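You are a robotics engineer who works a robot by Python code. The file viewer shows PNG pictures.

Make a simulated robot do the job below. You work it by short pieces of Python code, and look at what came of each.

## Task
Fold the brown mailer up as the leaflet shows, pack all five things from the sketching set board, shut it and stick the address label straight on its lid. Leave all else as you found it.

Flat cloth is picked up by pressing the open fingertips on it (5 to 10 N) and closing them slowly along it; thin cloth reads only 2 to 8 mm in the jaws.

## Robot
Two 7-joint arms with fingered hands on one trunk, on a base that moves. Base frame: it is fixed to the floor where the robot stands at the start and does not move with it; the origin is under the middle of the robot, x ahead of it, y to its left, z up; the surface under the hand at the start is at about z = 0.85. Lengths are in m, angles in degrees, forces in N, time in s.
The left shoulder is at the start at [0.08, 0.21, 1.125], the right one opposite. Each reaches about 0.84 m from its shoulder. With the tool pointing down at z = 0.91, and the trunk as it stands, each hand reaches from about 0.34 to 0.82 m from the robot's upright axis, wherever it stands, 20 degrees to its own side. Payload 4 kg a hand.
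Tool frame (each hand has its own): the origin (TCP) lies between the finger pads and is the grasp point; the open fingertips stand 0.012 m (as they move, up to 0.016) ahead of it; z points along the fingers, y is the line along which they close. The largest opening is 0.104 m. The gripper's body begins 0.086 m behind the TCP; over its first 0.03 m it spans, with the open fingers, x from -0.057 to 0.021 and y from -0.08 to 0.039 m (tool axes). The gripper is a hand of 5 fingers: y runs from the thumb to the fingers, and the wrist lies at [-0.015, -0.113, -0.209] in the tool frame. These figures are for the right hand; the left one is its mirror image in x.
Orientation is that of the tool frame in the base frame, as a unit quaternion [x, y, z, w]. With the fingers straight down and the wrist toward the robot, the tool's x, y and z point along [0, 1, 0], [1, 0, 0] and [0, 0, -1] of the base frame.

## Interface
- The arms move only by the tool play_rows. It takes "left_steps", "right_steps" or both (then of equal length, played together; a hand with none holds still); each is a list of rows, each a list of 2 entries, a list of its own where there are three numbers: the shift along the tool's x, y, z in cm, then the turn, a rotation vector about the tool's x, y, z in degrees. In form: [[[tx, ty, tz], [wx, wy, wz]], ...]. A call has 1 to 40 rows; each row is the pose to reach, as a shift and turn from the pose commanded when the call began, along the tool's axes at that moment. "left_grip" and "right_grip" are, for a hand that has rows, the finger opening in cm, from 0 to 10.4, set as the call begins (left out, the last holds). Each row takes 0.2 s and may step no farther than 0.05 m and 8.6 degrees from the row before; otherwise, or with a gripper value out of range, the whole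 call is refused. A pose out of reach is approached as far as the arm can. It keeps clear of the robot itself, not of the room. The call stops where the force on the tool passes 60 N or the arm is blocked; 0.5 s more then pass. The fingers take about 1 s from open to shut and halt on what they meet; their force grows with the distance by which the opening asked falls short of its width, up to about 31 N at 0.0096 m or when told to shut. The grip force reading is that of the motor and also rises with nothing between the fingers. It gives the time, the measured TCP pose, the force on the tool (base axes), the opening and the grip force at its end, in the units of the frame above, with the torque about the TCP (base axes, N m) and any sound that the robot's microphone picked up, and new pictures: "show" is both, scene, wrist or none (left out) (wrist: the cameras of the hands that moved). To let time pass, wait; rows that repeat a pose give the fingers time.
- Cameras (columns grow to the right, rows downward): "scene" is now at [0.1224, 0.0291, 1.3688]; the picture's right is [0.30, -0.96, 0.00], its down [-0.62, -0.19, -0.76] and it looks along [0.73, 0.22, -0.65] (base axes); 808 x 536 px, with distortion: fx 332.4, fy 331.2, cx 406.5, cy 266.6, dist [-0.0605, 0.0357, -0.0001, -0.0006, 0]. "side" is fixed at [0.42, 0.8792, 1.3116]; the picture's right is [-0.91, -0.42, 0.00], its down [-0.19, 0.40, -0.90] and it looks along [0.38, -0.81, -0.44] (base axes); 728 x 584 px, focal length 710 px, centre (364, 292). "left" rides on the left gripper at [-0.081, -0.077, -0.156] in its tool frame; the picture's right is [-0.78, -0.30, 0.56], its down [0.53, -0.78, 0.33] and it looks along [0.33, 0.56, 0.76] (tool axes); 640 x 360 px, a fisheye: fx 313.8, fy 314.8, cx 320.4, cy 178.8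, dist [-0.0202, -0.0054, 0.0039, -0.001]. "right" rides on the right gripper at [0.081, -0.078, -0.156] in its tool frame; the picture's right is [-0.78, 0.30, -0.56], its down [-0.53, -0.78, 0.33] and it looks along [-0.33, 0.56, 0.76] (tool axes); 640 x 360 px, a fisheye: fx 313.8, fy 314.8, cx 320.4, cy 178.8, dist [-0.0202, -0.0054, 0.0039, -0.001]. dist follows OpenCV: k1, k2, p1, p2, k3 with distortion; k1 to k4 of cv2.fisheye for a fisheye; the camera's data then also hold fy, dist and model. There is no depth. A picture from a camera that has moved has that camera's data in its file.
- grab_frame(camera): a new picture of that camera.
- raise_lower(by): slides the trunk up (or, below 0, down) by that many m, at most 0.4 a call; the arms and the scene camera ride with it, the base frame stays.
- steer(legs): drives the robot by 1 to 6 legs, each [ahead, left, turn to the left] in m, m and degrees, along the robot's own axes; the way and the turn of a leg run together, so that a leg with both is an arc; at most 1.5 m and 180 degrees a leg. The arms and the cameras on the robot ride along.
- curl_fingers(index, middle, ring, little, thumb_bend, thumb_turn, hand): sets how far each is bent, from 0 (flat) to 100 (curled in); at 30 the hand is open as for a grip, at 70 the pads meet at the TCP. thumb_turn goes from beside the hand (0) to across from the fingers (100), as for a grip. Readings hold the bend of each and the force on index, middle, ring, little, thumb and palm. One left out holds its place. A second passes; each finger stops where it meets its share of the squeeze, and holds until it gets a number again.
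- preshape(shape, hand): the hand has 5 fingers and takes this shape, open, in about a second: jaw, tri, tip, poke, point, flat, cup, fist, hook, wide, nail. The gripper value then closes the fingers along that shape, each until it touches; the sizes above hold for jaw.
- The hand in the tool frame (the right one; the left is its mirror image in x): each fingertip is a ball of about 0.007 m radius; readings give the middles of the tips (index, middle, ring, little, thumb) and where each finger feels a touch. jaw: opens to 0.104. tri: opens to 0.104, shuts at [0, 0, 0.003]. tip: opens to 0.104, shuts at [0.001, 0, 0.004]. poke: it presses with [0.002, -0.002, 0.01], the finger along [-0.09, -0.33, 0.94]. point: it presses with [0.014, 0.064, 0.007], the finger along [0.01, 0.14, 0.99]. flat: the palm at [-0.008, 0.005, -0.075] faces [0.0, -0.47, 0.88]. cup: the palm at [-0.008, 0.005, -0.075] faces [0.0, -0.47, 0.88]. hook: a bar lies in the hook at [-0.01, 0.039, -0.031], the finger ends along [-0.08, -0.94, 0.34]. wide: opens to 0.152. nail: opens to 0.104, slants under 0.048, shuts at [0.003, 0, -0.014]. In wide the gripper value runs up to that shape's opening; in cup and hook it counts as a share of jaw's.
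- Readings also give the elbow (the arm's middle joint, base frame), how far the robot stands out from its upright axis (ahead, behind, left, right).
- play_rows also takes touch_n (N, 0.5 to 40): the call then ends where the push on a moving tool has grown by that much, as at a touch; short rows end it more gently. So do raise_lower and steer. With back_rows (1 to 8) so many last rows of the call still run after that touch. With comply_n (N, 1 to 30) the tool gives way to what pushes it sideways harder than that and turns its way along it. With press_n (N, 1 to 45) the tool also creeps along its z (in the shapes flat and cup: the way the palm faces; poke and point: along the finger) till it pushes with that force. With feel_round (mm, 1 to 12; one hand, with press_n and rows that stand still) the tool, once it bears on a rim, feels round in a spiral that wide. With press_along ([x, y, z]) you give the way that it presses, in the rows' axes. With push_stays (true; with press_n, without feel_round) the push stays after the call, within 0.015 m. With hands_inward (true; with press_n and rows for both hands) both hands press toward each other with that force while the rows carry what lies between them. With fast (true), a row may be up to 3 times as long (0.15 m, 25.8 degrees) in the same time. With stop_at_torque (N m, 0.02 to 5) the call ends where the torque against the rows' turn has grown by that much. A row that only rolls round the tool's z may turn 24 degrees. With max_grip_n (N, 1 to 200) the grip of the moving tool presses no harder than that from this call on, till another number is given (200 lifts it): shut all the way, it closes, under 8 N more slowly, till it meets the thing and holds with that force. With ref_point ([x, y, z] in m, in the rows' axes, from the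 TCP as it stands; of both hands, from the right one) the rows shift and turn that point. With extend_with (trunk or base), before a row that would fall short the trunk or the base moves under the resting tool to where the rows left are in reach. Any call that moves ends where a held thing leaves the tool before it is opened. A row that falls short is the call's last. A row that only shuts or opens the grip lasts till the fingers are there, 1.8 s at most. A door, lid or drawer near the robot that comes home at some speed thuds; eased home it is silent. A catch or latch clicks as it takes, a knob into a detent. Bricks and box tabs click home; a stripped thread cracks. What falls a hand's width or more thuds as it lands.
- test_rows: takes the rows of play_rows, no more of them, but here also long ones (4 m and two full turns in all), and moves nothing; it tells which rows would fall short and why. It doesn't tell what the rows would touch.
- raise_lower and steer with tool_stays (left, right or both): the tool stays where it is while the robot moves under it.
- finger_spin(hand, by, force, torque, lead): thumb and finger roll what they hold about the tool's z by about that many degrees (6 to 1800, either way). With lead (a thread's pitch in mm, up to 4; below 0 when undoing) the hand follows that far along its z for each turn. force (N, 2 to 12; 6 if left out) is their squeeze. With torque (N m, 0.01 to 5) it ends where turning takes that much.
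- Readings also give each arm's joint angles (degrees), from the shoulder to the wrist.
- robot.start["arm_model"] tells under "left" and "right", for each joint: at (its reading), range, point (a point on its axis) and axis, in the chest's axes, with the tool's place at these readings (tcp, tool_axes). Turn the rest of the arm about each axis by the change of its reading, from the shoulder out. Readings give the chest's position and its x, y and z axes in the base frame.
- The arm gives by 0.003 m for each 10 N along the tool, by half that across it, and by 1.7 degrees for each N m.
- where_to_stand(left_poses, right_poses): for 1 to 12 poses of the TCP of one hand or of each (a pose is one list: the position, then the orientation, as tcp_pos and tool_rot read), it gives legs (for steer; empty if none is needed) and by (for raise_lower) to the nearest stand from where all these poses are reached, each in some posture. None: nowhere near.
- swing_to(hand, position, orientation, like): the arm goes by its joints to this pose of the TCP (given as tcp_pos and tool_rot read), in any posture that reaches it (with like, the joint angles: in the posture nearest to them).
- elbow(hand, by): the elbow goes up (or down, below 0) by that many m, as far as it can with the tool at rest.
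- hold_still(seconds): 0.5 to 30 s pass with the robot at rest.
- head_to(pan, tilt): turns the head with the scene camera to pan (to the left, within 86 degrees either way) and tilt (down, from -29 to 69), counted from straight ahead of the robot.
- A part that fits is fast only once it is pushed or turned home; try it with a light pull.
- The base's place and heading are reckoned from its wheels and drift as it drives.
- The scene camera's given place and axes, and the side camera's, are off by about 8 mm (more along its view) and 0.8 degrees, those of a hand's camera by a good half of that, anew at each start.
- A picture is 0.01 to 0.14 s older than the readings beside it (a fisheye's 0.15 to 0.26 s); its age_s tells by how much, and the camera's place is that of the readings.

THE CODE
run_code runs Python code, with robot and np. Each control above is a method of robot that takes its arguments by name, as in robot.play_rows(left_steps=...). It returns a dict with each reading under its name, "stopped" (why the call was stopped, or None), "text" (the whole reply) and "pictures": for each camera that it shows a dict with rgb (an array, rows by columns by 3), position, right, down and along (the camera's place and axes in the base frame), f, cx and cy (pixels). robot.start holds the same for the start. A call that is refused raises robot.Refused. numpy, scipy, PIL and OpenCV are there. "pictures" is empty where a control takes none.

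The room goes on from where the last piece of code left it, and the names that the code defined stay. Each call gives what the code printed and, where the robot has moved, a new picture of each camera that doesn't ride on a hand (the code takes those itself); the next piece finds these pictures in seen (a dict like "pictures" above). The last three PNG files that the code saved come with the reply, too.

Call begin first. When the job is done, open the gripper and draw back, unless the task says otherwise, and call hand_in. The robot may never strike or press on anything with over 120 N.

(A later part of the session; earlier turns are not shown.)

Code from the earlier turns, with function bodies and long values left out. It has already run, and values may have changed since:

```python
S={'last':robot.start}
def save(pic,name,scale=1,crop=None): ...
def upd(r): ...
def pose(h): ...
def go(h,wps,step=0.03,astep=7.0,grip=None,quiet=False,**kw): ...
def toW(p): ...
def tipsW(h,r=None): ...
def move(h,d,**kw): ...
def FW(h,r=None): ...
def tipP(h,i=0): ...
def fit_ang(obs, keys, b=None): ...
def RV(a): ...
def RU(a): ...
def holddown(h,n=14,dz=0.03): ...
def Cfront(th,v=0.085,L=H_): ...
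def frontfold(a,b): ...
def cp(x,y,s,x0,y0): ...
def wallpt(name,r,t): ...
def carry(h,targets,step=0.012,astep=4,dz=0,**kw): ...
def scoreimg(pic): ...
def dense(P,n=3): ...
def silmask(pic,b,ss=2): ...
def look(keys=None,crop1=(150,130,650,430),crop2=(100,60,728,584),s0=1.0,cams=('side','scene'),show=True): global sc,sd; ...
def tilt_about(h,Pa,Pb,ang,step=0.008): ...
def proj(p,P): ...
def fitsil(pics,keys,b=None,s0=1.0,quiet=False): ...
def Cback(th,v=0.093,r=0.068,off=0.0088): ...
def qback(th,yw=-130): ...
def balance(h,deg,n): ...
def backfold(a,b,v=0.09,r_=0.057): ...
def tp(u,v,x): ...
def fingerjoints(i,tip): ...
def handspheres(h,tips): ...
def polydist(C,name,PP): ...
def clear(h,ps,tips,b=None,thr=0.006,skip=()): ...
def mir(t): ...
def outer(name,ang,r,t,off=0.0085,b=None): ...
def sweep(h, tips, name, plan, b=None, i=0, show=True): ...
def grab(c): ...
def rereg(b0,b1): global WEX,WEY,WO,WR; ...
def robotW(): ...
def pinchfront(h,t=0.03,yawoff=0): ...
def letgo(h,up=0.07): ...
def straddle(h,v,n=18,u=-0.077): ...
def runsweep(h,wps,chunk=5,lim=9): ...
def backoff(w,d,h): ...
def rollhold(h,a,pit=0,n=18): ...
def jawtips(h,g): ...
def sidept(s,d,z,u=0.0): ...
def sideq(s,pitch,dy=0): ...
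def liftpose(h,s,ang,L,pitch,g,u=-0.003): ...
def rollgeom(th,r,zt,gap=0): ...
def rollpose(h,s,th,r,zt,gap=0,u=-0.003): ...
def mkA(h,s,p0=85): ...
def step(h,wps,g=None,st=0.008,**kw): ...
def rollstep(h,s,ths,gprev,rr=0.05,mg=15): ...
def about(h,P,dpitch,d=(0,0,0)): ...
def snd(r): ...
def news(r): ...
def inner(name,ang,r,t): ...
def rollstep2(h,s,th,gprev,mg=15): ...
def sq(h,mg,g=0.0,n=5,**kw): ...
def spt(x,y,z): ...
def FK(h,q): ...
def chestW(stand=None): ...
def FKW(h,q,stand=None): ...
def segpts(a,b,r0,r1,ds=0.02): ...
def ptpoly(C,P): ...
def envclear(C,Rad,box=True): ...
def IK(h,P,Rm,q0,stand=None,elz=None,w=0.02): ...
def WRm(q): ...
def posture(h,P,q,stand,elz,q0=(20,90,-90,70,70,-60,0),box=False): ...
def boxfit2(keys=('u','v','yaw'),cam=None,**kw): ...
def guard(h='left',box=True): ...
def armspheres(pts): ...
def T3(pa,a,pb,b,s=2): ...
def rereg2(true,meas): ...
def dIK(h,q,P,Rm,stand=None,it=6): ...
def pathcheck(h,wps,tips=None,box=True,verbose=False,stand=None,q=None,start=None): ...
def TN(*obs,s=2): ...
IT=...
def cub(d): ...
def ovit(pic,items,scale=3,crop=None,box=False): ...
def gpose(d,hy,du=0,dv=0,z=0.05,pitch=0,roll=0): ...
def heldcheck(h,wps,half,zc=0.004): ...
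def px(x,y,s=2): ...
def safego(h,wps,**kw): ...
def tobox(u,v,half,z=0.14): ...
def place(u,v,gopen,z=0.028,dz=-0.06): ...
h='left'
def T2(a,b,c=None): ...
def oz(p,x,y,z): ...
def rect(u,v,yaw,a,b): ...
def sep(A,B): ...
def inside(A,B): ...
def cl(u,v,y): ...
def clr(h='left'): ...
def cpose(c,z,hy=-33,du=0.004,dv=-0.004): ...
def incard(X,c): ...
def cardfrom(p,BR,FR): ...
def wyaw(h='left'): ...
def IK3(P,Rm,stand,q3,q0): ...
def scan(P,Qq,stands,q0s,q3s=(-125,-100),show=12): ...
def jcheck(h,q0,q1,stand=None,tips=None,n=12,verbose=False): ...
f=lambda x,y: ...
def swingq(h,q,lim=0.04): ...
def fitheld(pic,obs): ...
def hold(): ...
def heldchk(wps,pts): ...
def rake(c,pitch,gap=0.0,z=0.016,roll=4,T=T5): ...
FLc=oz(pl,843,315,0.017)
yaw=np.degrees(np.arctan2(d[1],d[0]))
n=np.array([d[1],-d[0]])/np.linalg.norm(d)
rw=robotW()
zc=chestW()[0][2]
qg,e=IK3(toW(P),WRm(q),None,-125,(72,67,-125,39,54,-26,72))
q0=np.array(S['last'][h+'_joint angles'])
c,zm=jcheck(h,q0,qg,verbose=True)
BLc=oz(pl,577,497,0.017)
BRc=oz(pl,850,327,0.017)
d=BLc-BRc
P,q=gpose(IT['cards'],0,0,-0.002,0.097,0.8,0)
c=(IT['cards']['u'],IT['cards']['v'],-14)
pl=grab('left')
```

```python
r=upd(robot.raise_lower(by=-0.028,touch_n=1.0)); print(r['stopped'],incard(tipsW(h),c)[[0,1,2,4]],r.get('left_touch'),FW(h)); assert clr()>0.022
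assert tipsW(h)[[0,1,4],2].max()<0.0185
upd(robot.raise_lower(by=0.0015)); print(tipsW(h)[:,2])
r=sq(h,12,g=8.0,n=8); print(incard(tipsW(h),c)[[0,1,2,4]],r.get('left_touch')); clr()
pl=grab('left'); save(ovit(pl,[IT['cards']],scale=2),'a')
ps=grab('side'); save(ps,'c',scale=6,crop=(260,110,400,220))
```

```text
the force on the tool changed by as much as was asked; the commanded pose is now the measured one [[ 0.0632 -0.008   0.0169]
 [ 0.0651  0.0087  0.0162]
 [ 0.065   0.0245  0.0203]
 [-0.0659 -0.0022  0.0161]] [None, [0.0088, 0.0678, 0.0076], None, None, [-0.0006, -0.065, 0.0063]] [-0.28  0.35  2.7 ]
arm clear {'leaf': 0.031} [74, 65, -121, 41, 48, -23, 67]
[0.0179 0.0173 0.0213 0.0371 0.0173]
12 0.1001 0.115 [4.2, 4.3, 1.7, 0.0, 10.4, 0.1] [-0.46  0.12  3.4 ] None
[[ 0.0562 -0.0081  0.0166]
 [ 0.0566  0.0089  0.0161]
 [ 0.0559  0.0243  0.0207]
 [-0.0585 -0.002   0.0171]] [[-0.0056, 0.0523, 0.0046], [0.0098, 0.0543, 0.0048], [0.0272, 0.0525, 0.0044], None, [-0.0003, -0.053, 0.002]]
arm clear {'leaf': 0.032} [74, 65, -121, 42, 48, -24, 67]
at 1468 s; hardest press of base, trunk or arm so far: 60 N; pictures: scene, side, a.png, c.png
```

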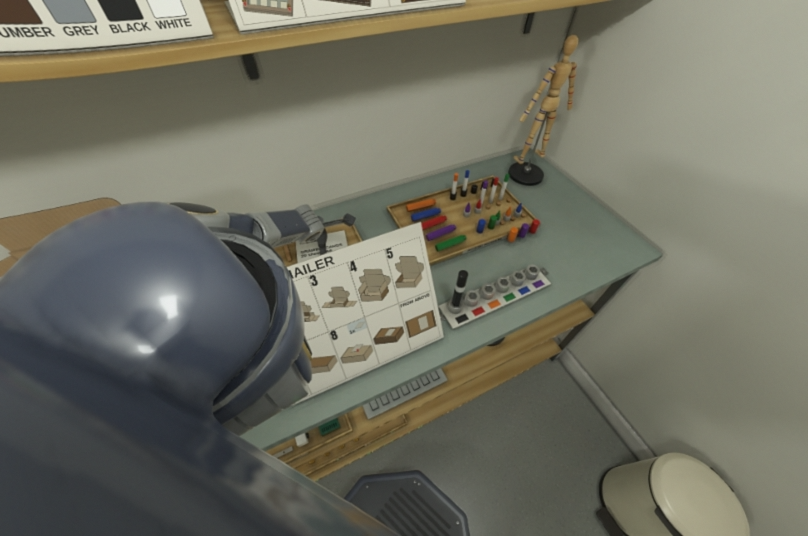

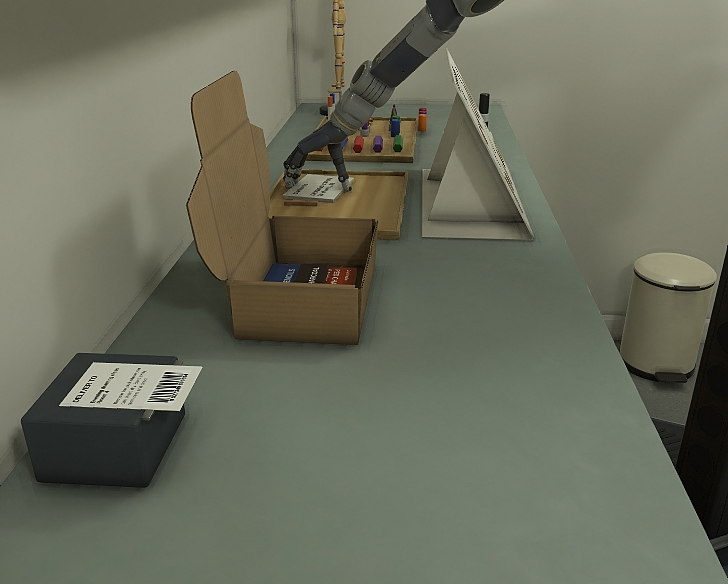

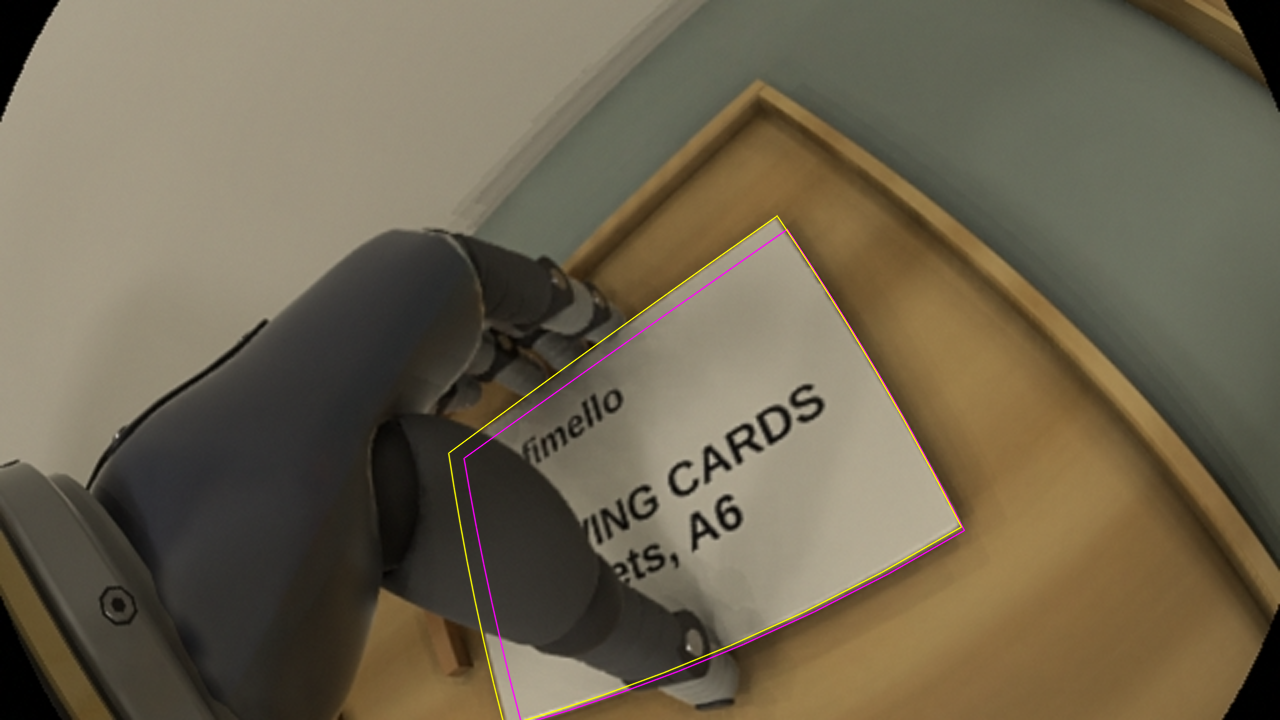

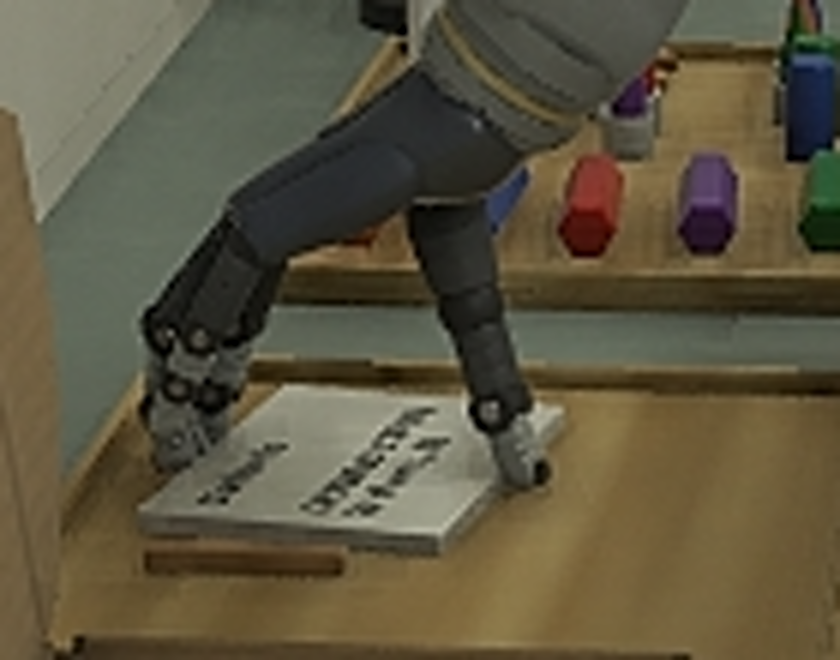

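```python
upd(robot.raise_lower(by=0.015,touch_n=8)); hold(); p1=grab('left')
upd(robot.hold_still(seconds=4)); hold(); print(FW(h),S['last'][h+'_fingertips']); p2=grab('left')
save(np.concatenate([p1['rgb'][80:360,200:540],p2['rgb'][80:360,200:540]],1),'a',scale=2)
ps=grab('side'); save(ps,'c',scale=6,crop=(260,110,400,220))
```

```text
hold 0.1002 [4.6, 4.0, 0.8, 0.0, 8.9, 0.0] [[-0.0062, 0.054, 0.0045], [0.0104, 0.052, 0.0048], [0.0258, 0.0525, 0.0054], None, [-0.0008, -0.0516, 0.0036]]
hold 0.0999 [5.1, 4.0, 0.2, 0.0, 9.1, 0.0] [[-0.0053, 0.0534, 0.0036], [0.0111, 0.0533, 0.0051], None, None, [-0.0006, -0.0516, 0.0024]]
[ 0.1   0.09 -0.89] [[-0.0057, 0.0584, 0.0025], [0.011, 0.0581, 0.0039], [0.0267, 0.0522, 0.0004], [0.0428, 0.053, -0.0175], [0.0014, -0.057, 0.0017]]
at 1474 s; hardest press of base, trunk or arm so far: 60 N; pictures: scene, side, a.png, c.png
```

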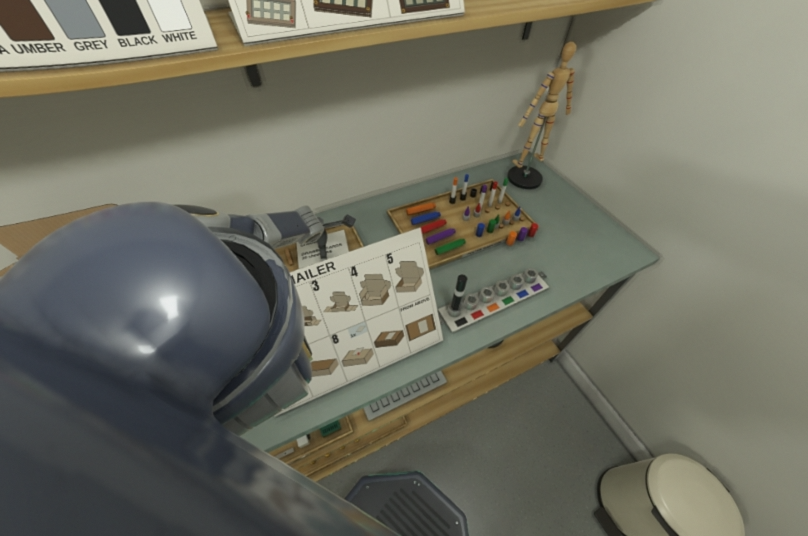

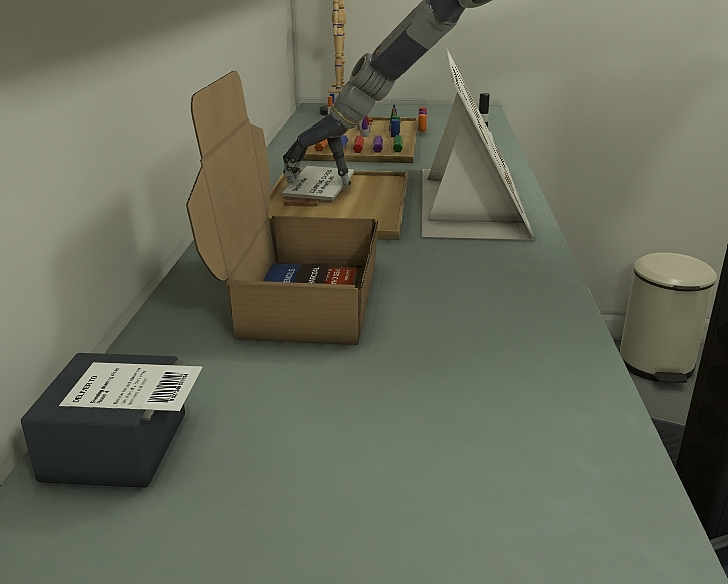

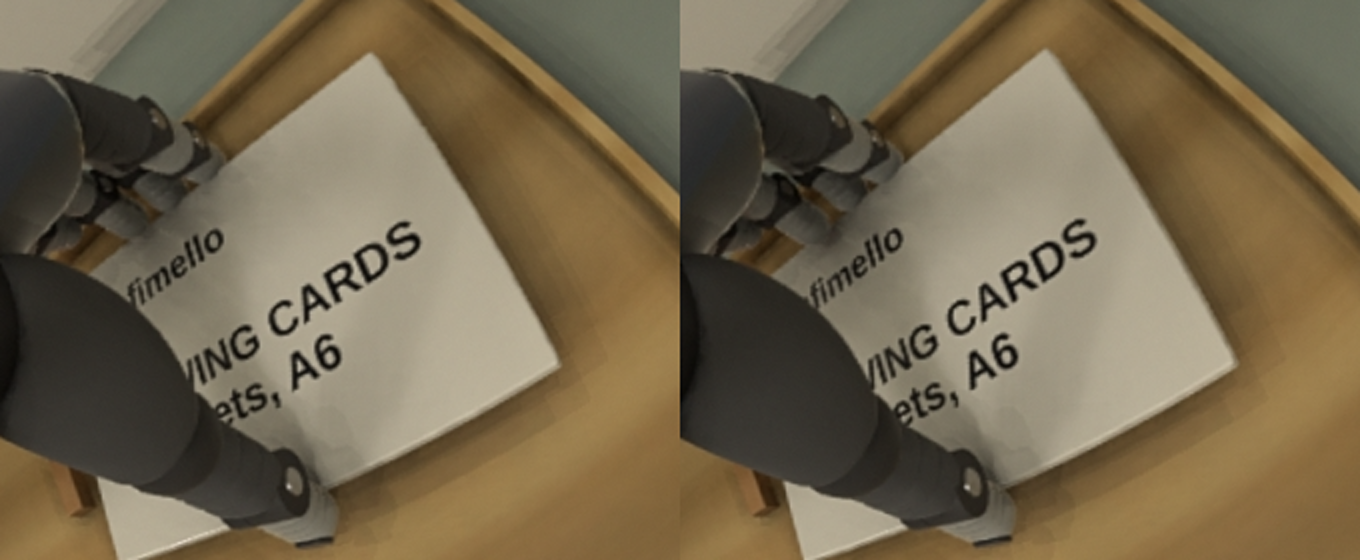

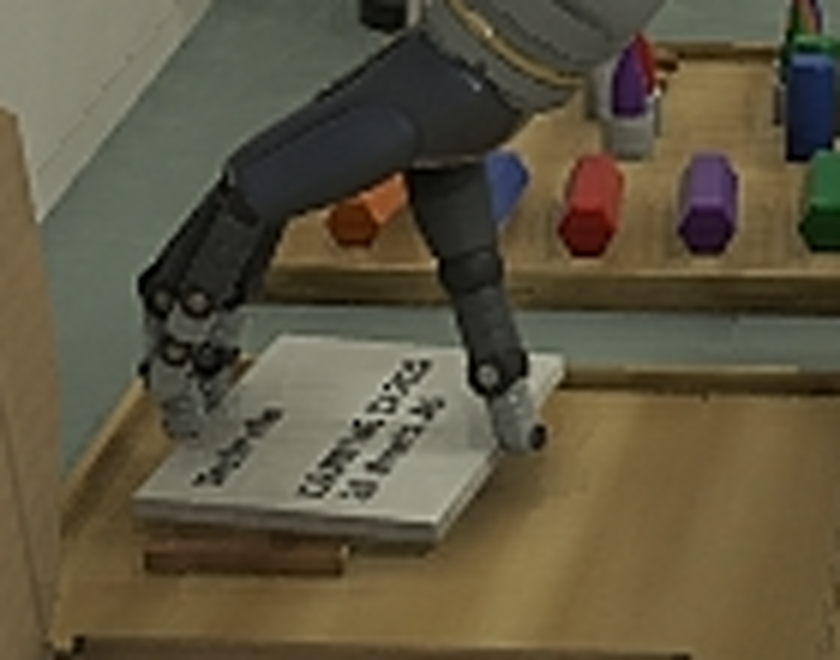

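```python
upd(robot.raise_lower(by=0.01,touch_n=8)); p1=grab('left')
upd(robot.hold_still(seconds=8)); hold(); print(FW(h),S['last'][h+'_fingertips']); p3=grab('left')
save(np.concatenate([p2['rgb'][80:360,200:540],p3['rgb'][80:360,200:540]],1),'a',scale=2)
ps=grab('side'); save(ps,'c',scale=6,crop=(260,110,400,220))
```

```text
hold 0.0795 [0.0, 0.1, 0.0, 0.0, 0.0, 0.0] None
[-0.01  0.06  0.11] [[-0.006, 0.0467, 0.0043], [0.0111, 0.046, 0.0039], [0.0273, 0.0479, 0.0006], [0.0432, 0.0477, -0.0154], [-0.0002, -0.0477, 0.0036]]
at 1483 s; hardest press of base, trunk or arm so far: 60 N; pictures: scene, side, a.png, c.png
```

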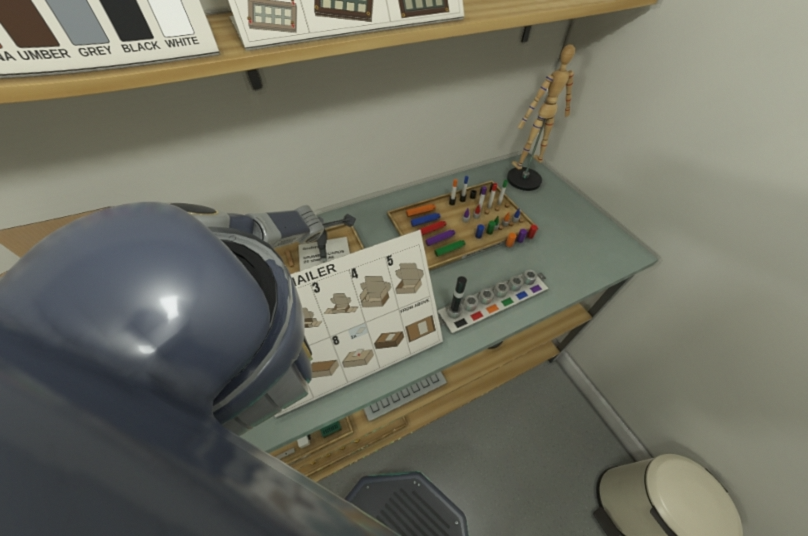

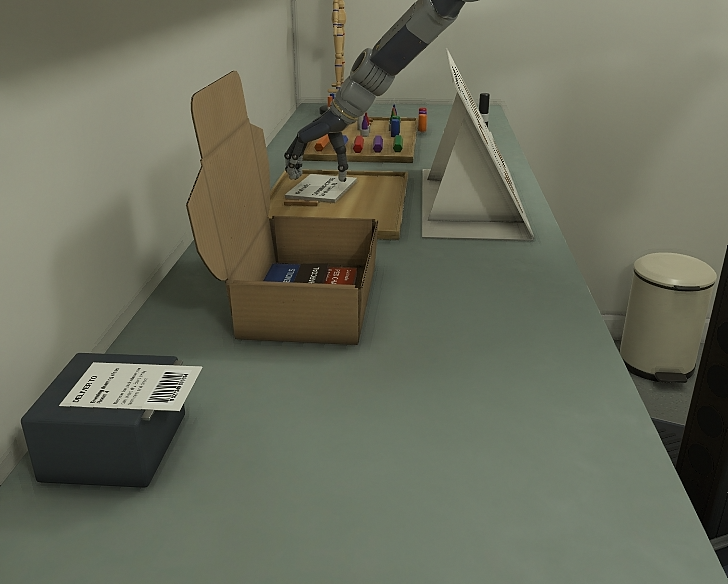

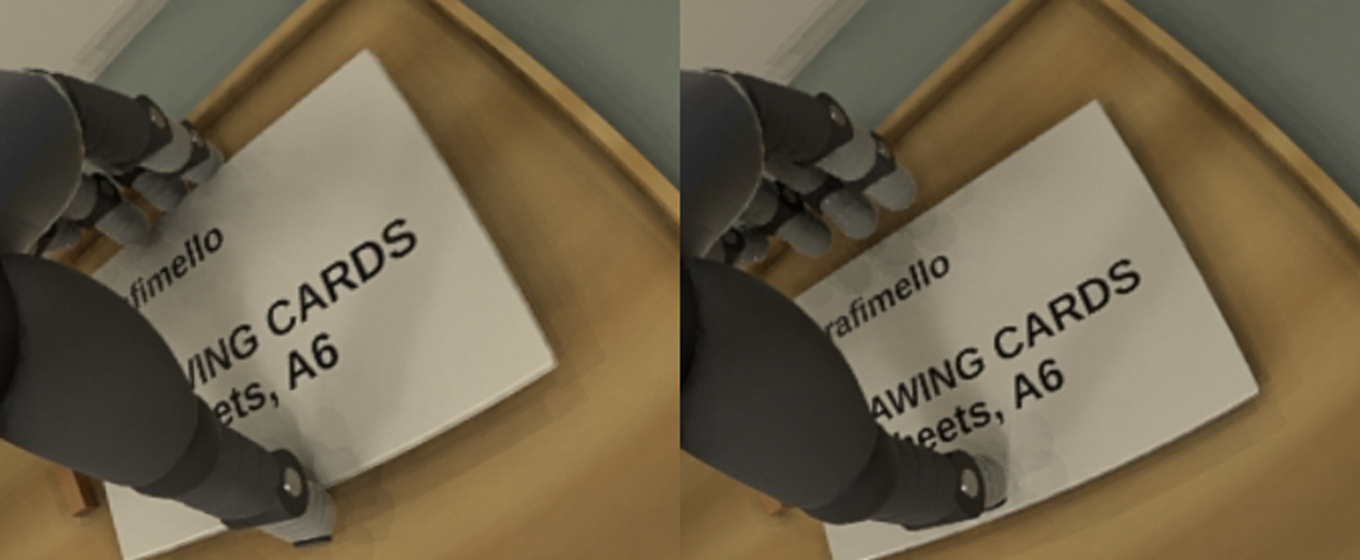

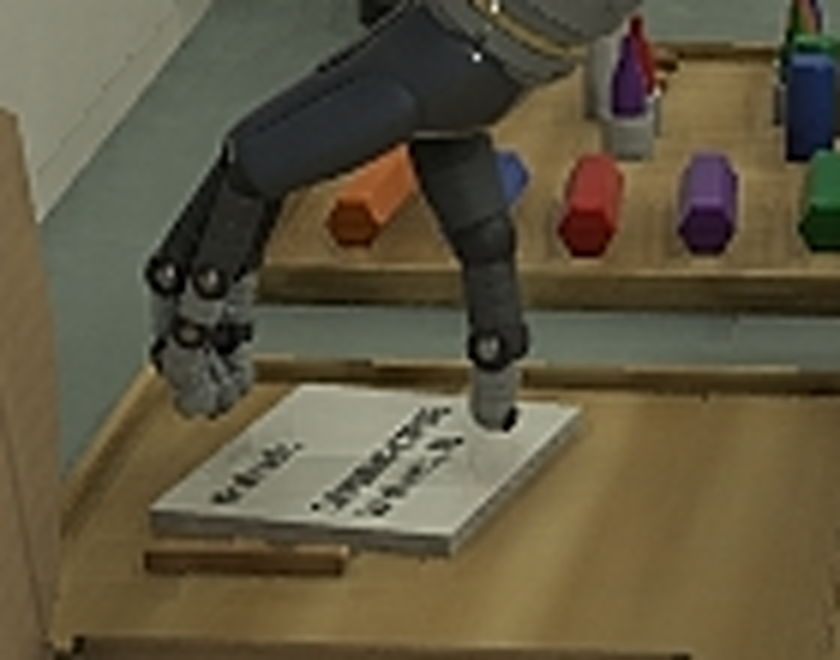

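```python
upd(robot.raise_lower(by=0.055)); sq(h,200,g=11.6,n=5)
pl=grab('left'); save(ovit(pl,[IT['cards']],scale=2),'a')
rw=robotW(); zc=chestW()[0][2]; qq=S['last'][h+'_joint angles']; z0=toW(pose(h)[0])[2]; print(rw,zc,z0)
for dh in (0,3,6,9,10,11):
    out=[]
    for z in (0.019,0.028,0.04):
        pts,tcp,Rt=FKW(h,qq,(rw[0],rw[1],rw[2]+dh,zc-z0+z)); out.append(round(envclear(*armspheres(pts))['leaf'],3))
    print(dh,np.round(tcp,3),out)
```

```text
200 0.1185 0.1301 [0.0, 0.0, 0.0, 0.1, 0.0, 0.1] [0.18 0.33 0.05] None
[ -0.5089  -0.4448 -68.6209] 0.6106 0.09520000000000009
0 [ 0.258 -0.612  0.043] [np.float64(0.032), np.float64(0.038), np.float64(0.046)]
3 [ 0.265 -0.571  0.043] [np.float64(0.032), np.float64(0.038), np.float64(0.047)]
6 [ 0.271 -0.53   0.043] [np.float64(0.03), np.float64(0.036), np.float64(0.045)]
9 [ 0.274 -0.49   0.043] [np.float64(0.028), np.float64(0.034), np.float64(0.043)]
10 [ 0.275 -0.476  0.043] [np.float64(0.026), np.float64(0.033), np.float64(0.042)]
11 [ 0.276 -0.462  0.043] [np.float64(0.025), np.float64(0.032), np.float64(0.041)]
at 1486 s; hardest press of base, trunk or arm so far: 60 N; pictures: scene, side, a.png
```

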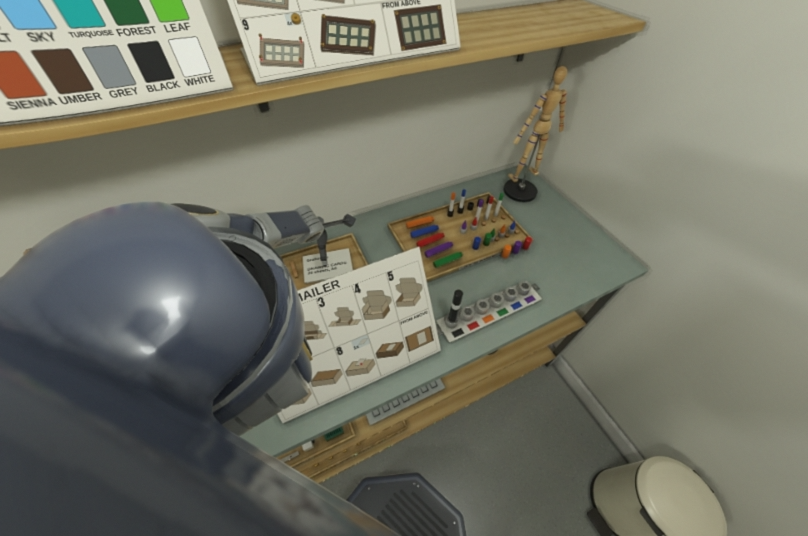

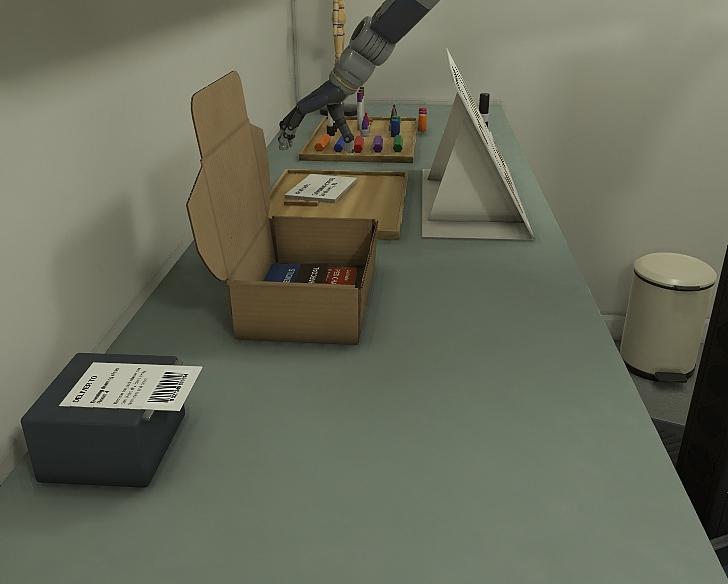

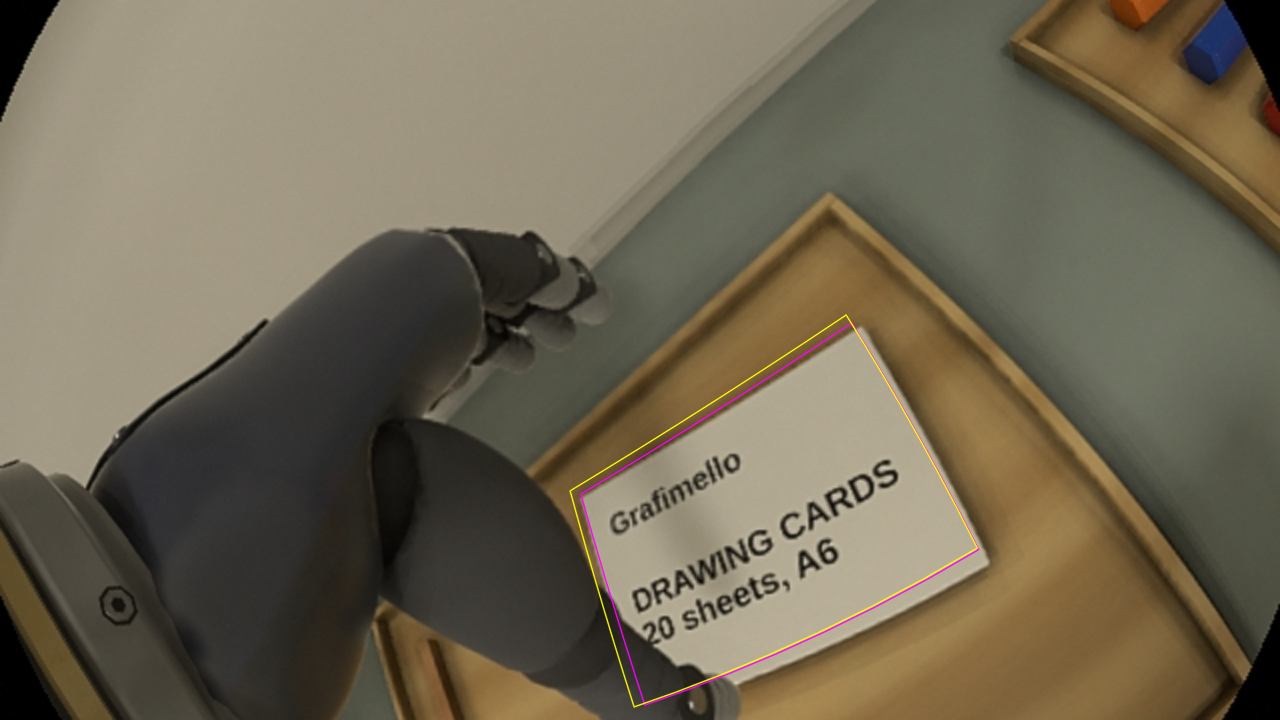

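```python
c=cardfrom(pl,(861,327),(990,564))
P,q=gpose(IT['cards'],0,0.0025,0.001,0.096,1.6,0); go(h,[(P,q)],step=0.003,astep=1,quiet=True); clr()
upd(robot.raise_lower(by=-0.065)); print(incard(tipsW(h),c)[[0,1,2,4]]); assert clr()>0.035
r=upd(robot.raise_lower(by=-0.022,touch_n=1.0)); print(r['stopped'],incard(tipsW(h),c)[[0,1,2,4]],r.get('left_touch'),FW(h)); assert clr()>0.02
pl=grab('left'); save(ovit(pl,[IT['cards']],scale=2),'a')
```

```text
len 0.1038 [ 0.2538 -0.6127] -14.5 [0.012 0.107 1.297 0.022]
arm clear {'leaf': 0.079} [76, 65, -121, 44, 43, -24, 70]
[[ 0.0668 -0.0053  0.0344]
 [ 0.0673  0.012   0.0331]
 [ 0.0677  0.0296  0.0363]
 [-0.0628  0.001   0.0319]]
arm clear {'leaf': 0.037} [76, 64, -121, 44, 43, -23, 70]
the force on the tool changed by as much as was asked; the commanded pose is now the measured one [[ 0.0683 -0.0055  0.0167]
 [ 0.0688  0.0118  0.0154]
 [ 0.0692  0.0294  0.0186]
 [-0.0613  0.0007  0.0146]] [None, None, None, None, [-0.0003, -0.0657, 0.0052]] [-0.23  0.21  1.8 ]
arm clear {'leaf': 0.027} [75, 65, -121, 44, 44, -23, 69]
at 1490 s; hardest press of base, trunk or arm so far: 60 N; pictures: scene, side, a.png
```

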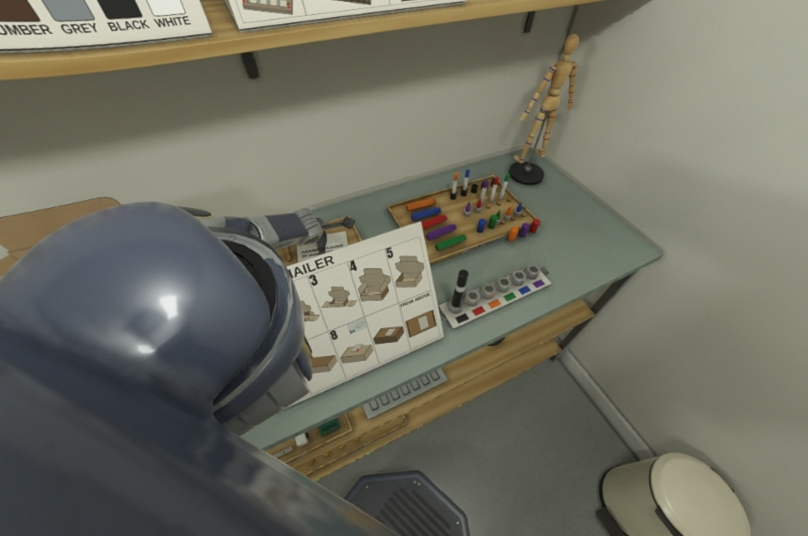

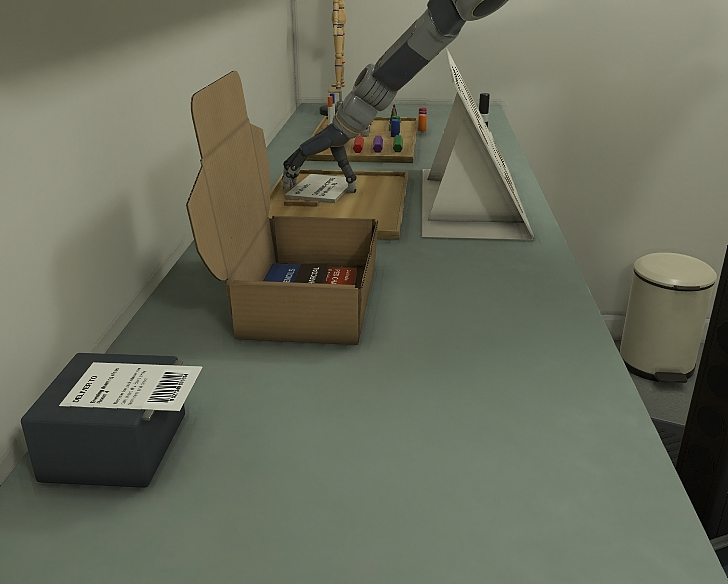

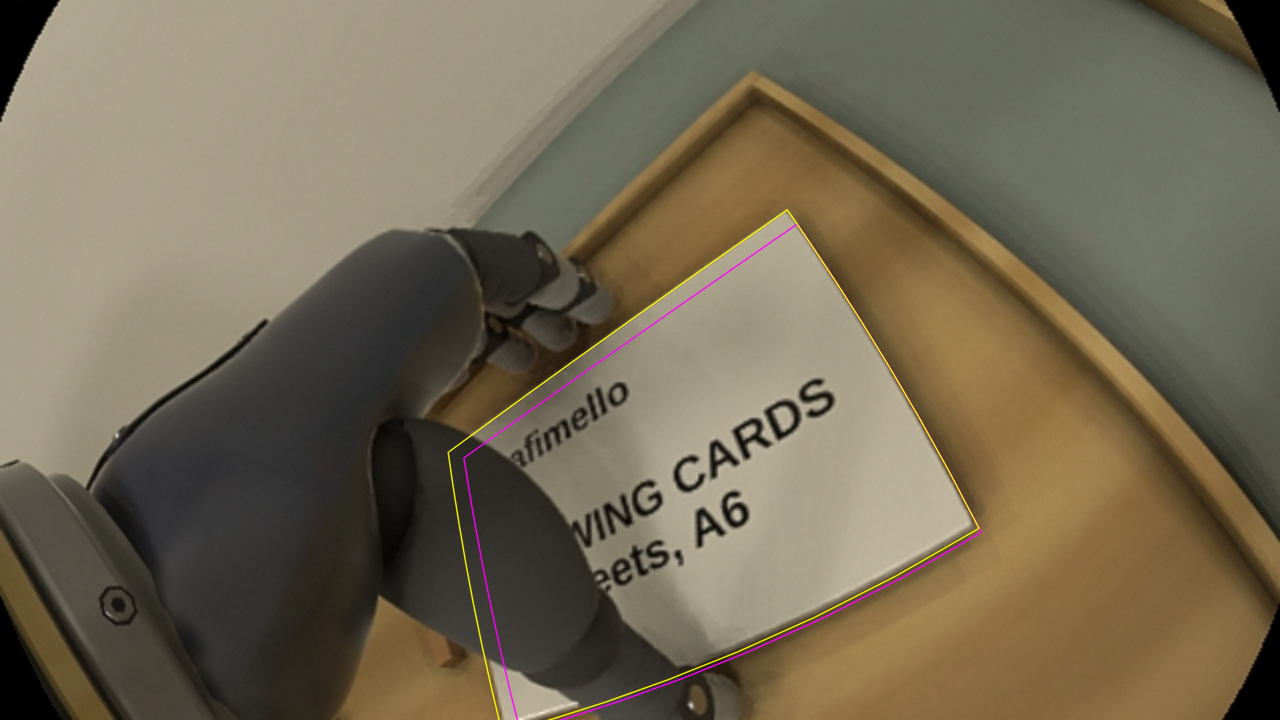

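```python
upd(robot.raise_lower(by=0.001))
r=sq(h,8,g=9.72,n=6); print(incard(tipsW(h),c)[[0,1,2,4]],r.get('left_touch'))
assert r[h+'_finger forces'][4]>3
r=upd(robot.raise_lower(by=0.025)); hold()
if r[h+'_finger forces'][4]>3:
    r=upd(robot.steer(legs=[[0,0,10]])); hold(); print(robotW(),toW(pose(h)[0])); clr()
    if r[h+'_finger forces'][4]>3:
        r=upd(robot.raise_lower(by=-0.02,touch_n=1.2)); print(r['stopped'],toW(pose(h)[0]),FW(h)); hold(); clr()
pl=grab('left'); save(pl,'a',scale=2)
ps=grab('side'); save(ps,'c',scale=6,crop=(250,120,390,230))
```

```text
8 0.1028 0.1177 [3.9, 0.2, 0.8, 0.0, 5.5, 0.0] [-0.38  0.23  3.2 ] None
[[ 0.059  -0.0041  0.0172]
 [ 0.0607  0.0118  0.016 ]
 [ 0.059   0.0277  0.0198]
 [-0.0571 -0.0001  0.0163]] [[-0.0058, 0.0502, 0.0027], None, [0.0275, 0.0512, 0.003], None, [-0.0001, -0.055, 0.0006]]
hold 0.0954 [0.0, 0.0, 0.0, 0.0, 0.0, 0.0] None
at 1493 s; hardest press of base, trunk or arm so far: 60 N; pictures: scene, side, a.png, c.png
```

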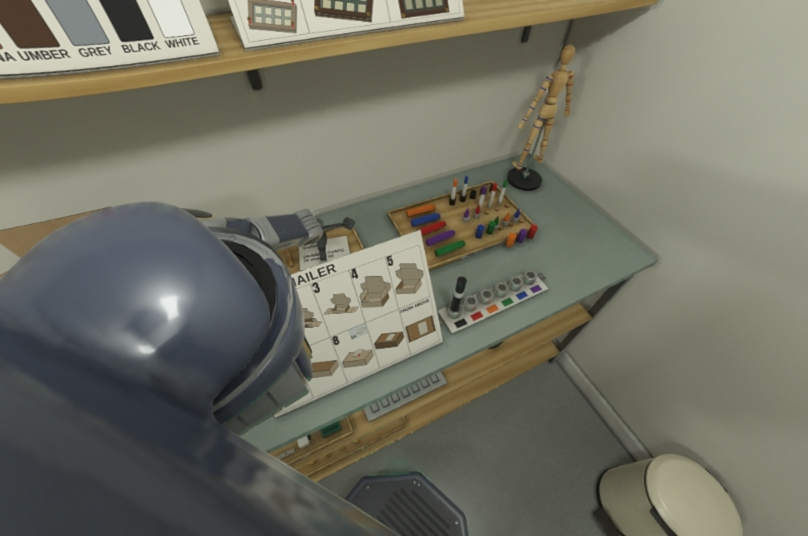

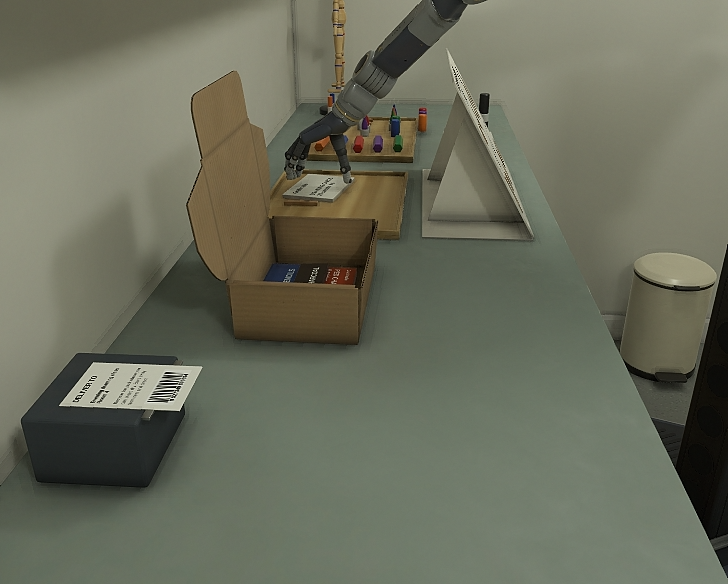

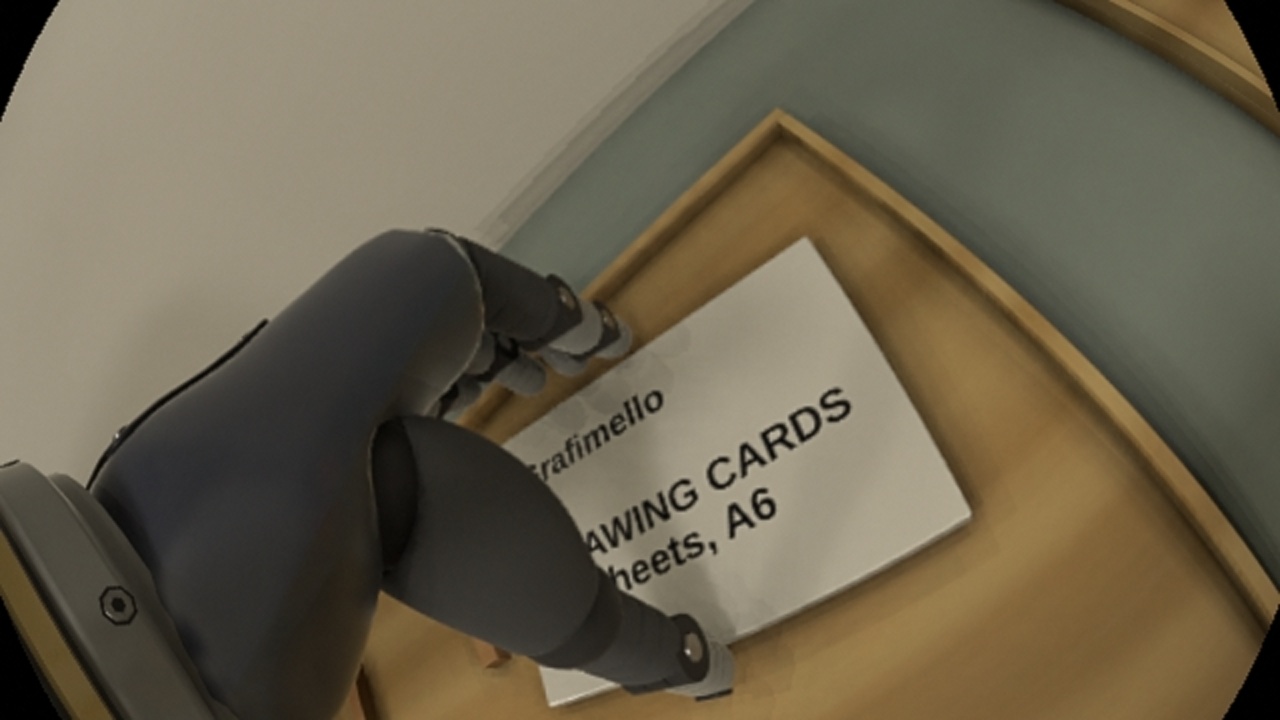

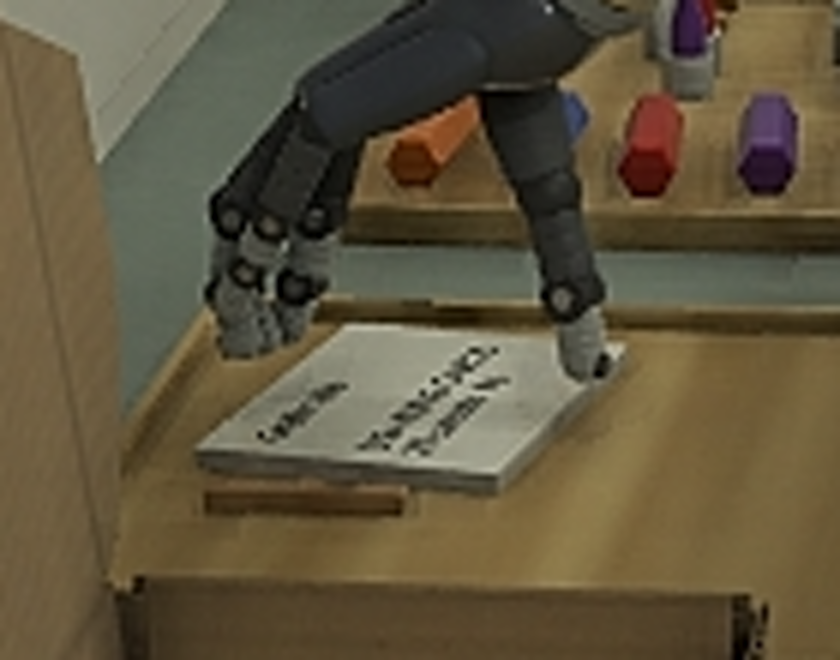

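```python
c=cardfrom(pl,(807,238),(971,515))
sq(h,200,g=11.6,n=5); print(incard(tipsW(h),c)[[0,1,2,4]]); clr()
```

```text
len 0.1024 [ 0.2585 -0.6142] -14.6 [0.012 0.107 1.296 0.017]
200 0.113 0.1294 [0.0, 0.0, 0.0, 0.0, 0.0, 0.0] [-0.09  0.09 -0.08] None
[[ 0.0613 -0.0043  0.0393]
 [ 0.0641  0.013   0.039 ]
 [ 0.0651  0.0307  0.0435]
 [-0.0653  0.0021  0.0373]]
arm clear {'leaf': 0.043} [75, 64, -120, 43, 44, -23, 69]
at 1496 s; hardest press of base, trunk or arm so far: 60 N; pictures: scene, side
```

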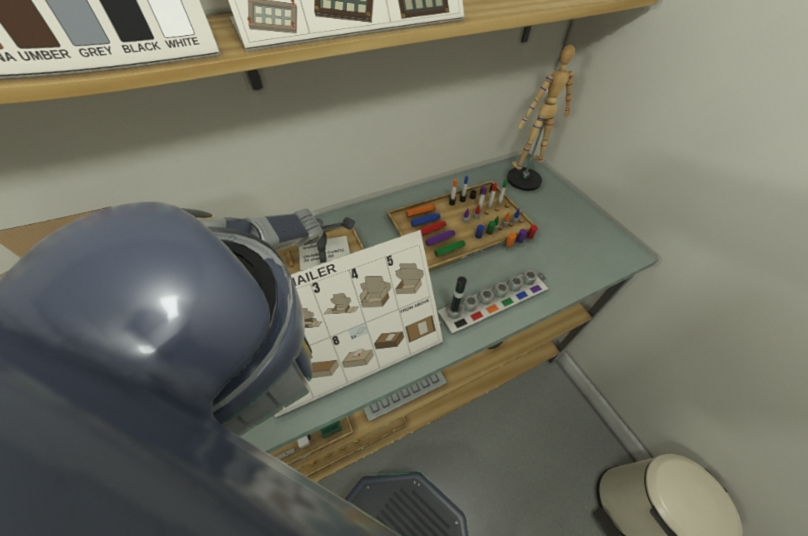

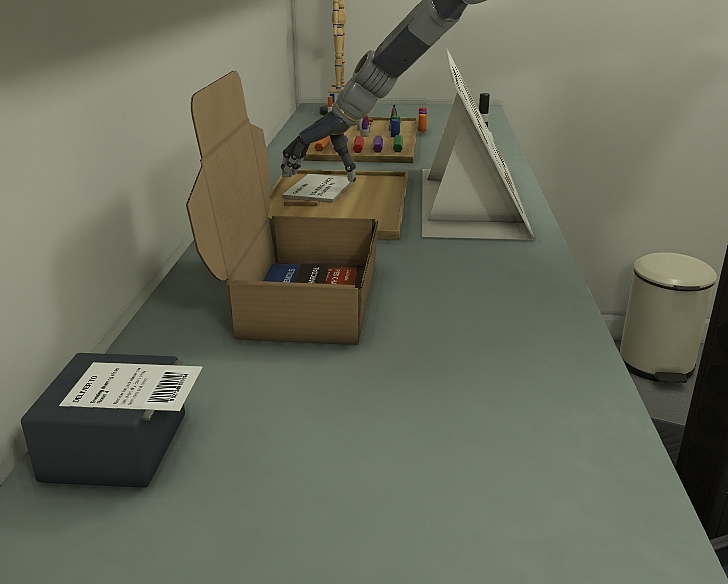

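```python
P,q=gpose(IT['cards'],0,0.0005,0.0,0.04,1.1,-1); go(h,[(P,q)],step=0.003,astep=1,quiet=True); assert clr()>0.035
r=upd(robot.raise_lower(by=-0.03,touch_n=1.0)); print(r['stopped'],incard(tipsW(h),c)[[0,1,2,4]],r.get('left_touch'),FW(h)); assert clr()>0.02
assert tipsW(h)[[0,1,4],2].max()<0.0185
upd(robot.raise_lower(by=0.0008))
r=sq(h,12,g=8.0,n=6); print(incard(tipsW(h),c)[[0,1,2,4]],r.get('left_touch'))
assert r[h+'_finger forces'][4]>6
r=upd(robot.raise_lower(by=0.024,touch_n=8)); hold()
if r[h+'_finger forces'][4]>3:
    r=upd(robot.steer(legs=[[0,0,10]])); hold(); print(robotW(),toW(pose(h)[0])); clr()
    if r[h+'_finger forces'][4]>3:
        r=upd(robot.raise_lower(by=-0.018,touch_n=1.2)); print(r['stopped'],toW(pose(h)[0]),FW(h)); hold(); clr()
pl=grab('left'); save(pl,'a',scale=2)
ps=grab('side'); save(ps,'c',scale=6,crop=(250,120,390,230))
```

```text
arm clear {'leaf': 0.046} [76, 65, -120, 44, 46, -23, 68]
the force on the tool changed by as much as was asked; the commanded pose is now the measured one [[ 0.0636 -0.0063  0.0156]
 [ 0.0641  0.0104  0.0148]
 [ 0.0651  0.0282  0.019 ]
 [-0.0668  0.0001  0.0146]] [None, None, None, None, [-0.0007, -0.0666, 0.0044]] [ 0.49 -0.87  0.6 ]
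arm clear {'leaf': 0.028} [76, 65, -121, 44, 46, -23, 68]
12 0.0986 0.1162 [7.6, 5.3, 2.2, 0.0, 11.8, 0.0] [ 0.56 -0.12  3.55] None
[[ 0.055  -0.0062  0.0162]
 [ 0.0556  0.0106  0.0159]
 [ 0.0543  0.0277  0.0185]
 [-0.0606 -0.0007  0.0148]] [[-0.0061, 0.0492, 0.0029], [0.012, 0.0529, 0.0089], [0.0287, 0.0495, 0.0031], None, [-0.0007, -0.0561, 0.0008]]
hold 0.0986 [7.3, 3.7, 1.1, 0.0, 11.6, 0.1] [[-0.006, 0.049, 0.0025], [0.0105, 0.0486, 0.0037], [0.0275, 0.0477, 0.0049], None, [-0.0007, -0.0559, 0.0012]]
hold 0.092 [7.4, 3.8, 1.0, 0.0, 11.6, 0.0] [[-0.006, 0.049, 0.0035], [0.0109, 0.049, 0.0043], [0.0273, 0.0486, 0.0036], None, [-0.0008, -0.0564, 0.0016]]
[ -0.5152  -0.4448 -58.8209] [ 0.276  -0.4796  0.0407]
arm clear {'leaf': 0.039} [75, 65, -121, 44, 46, -23, 68]
the force on the tool changed by as much as was asked; the commanded pose is now the measured one [ 0.2769 -0.48    0.0258] [0.56 0.52 0.7 ]
hold 0.0911 [7.1, 3.5, 2.2, 0.1, 11.8, 0.0] [[-0.0064, 0.0479, 0.0037], [0.0119, 0.0475, 0.0027], [0.0281, 0.0482, 0.0017], None, [-0.0009, -0.0567, 0.0]]
arm clear {'leaf': 0.03} [75, 65, -120, 43, 47, -23, 67]
at 1506 s; hardest press of base, trunk or arm so far: 60 N; pictures: scene, side, a.png, c.png
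```

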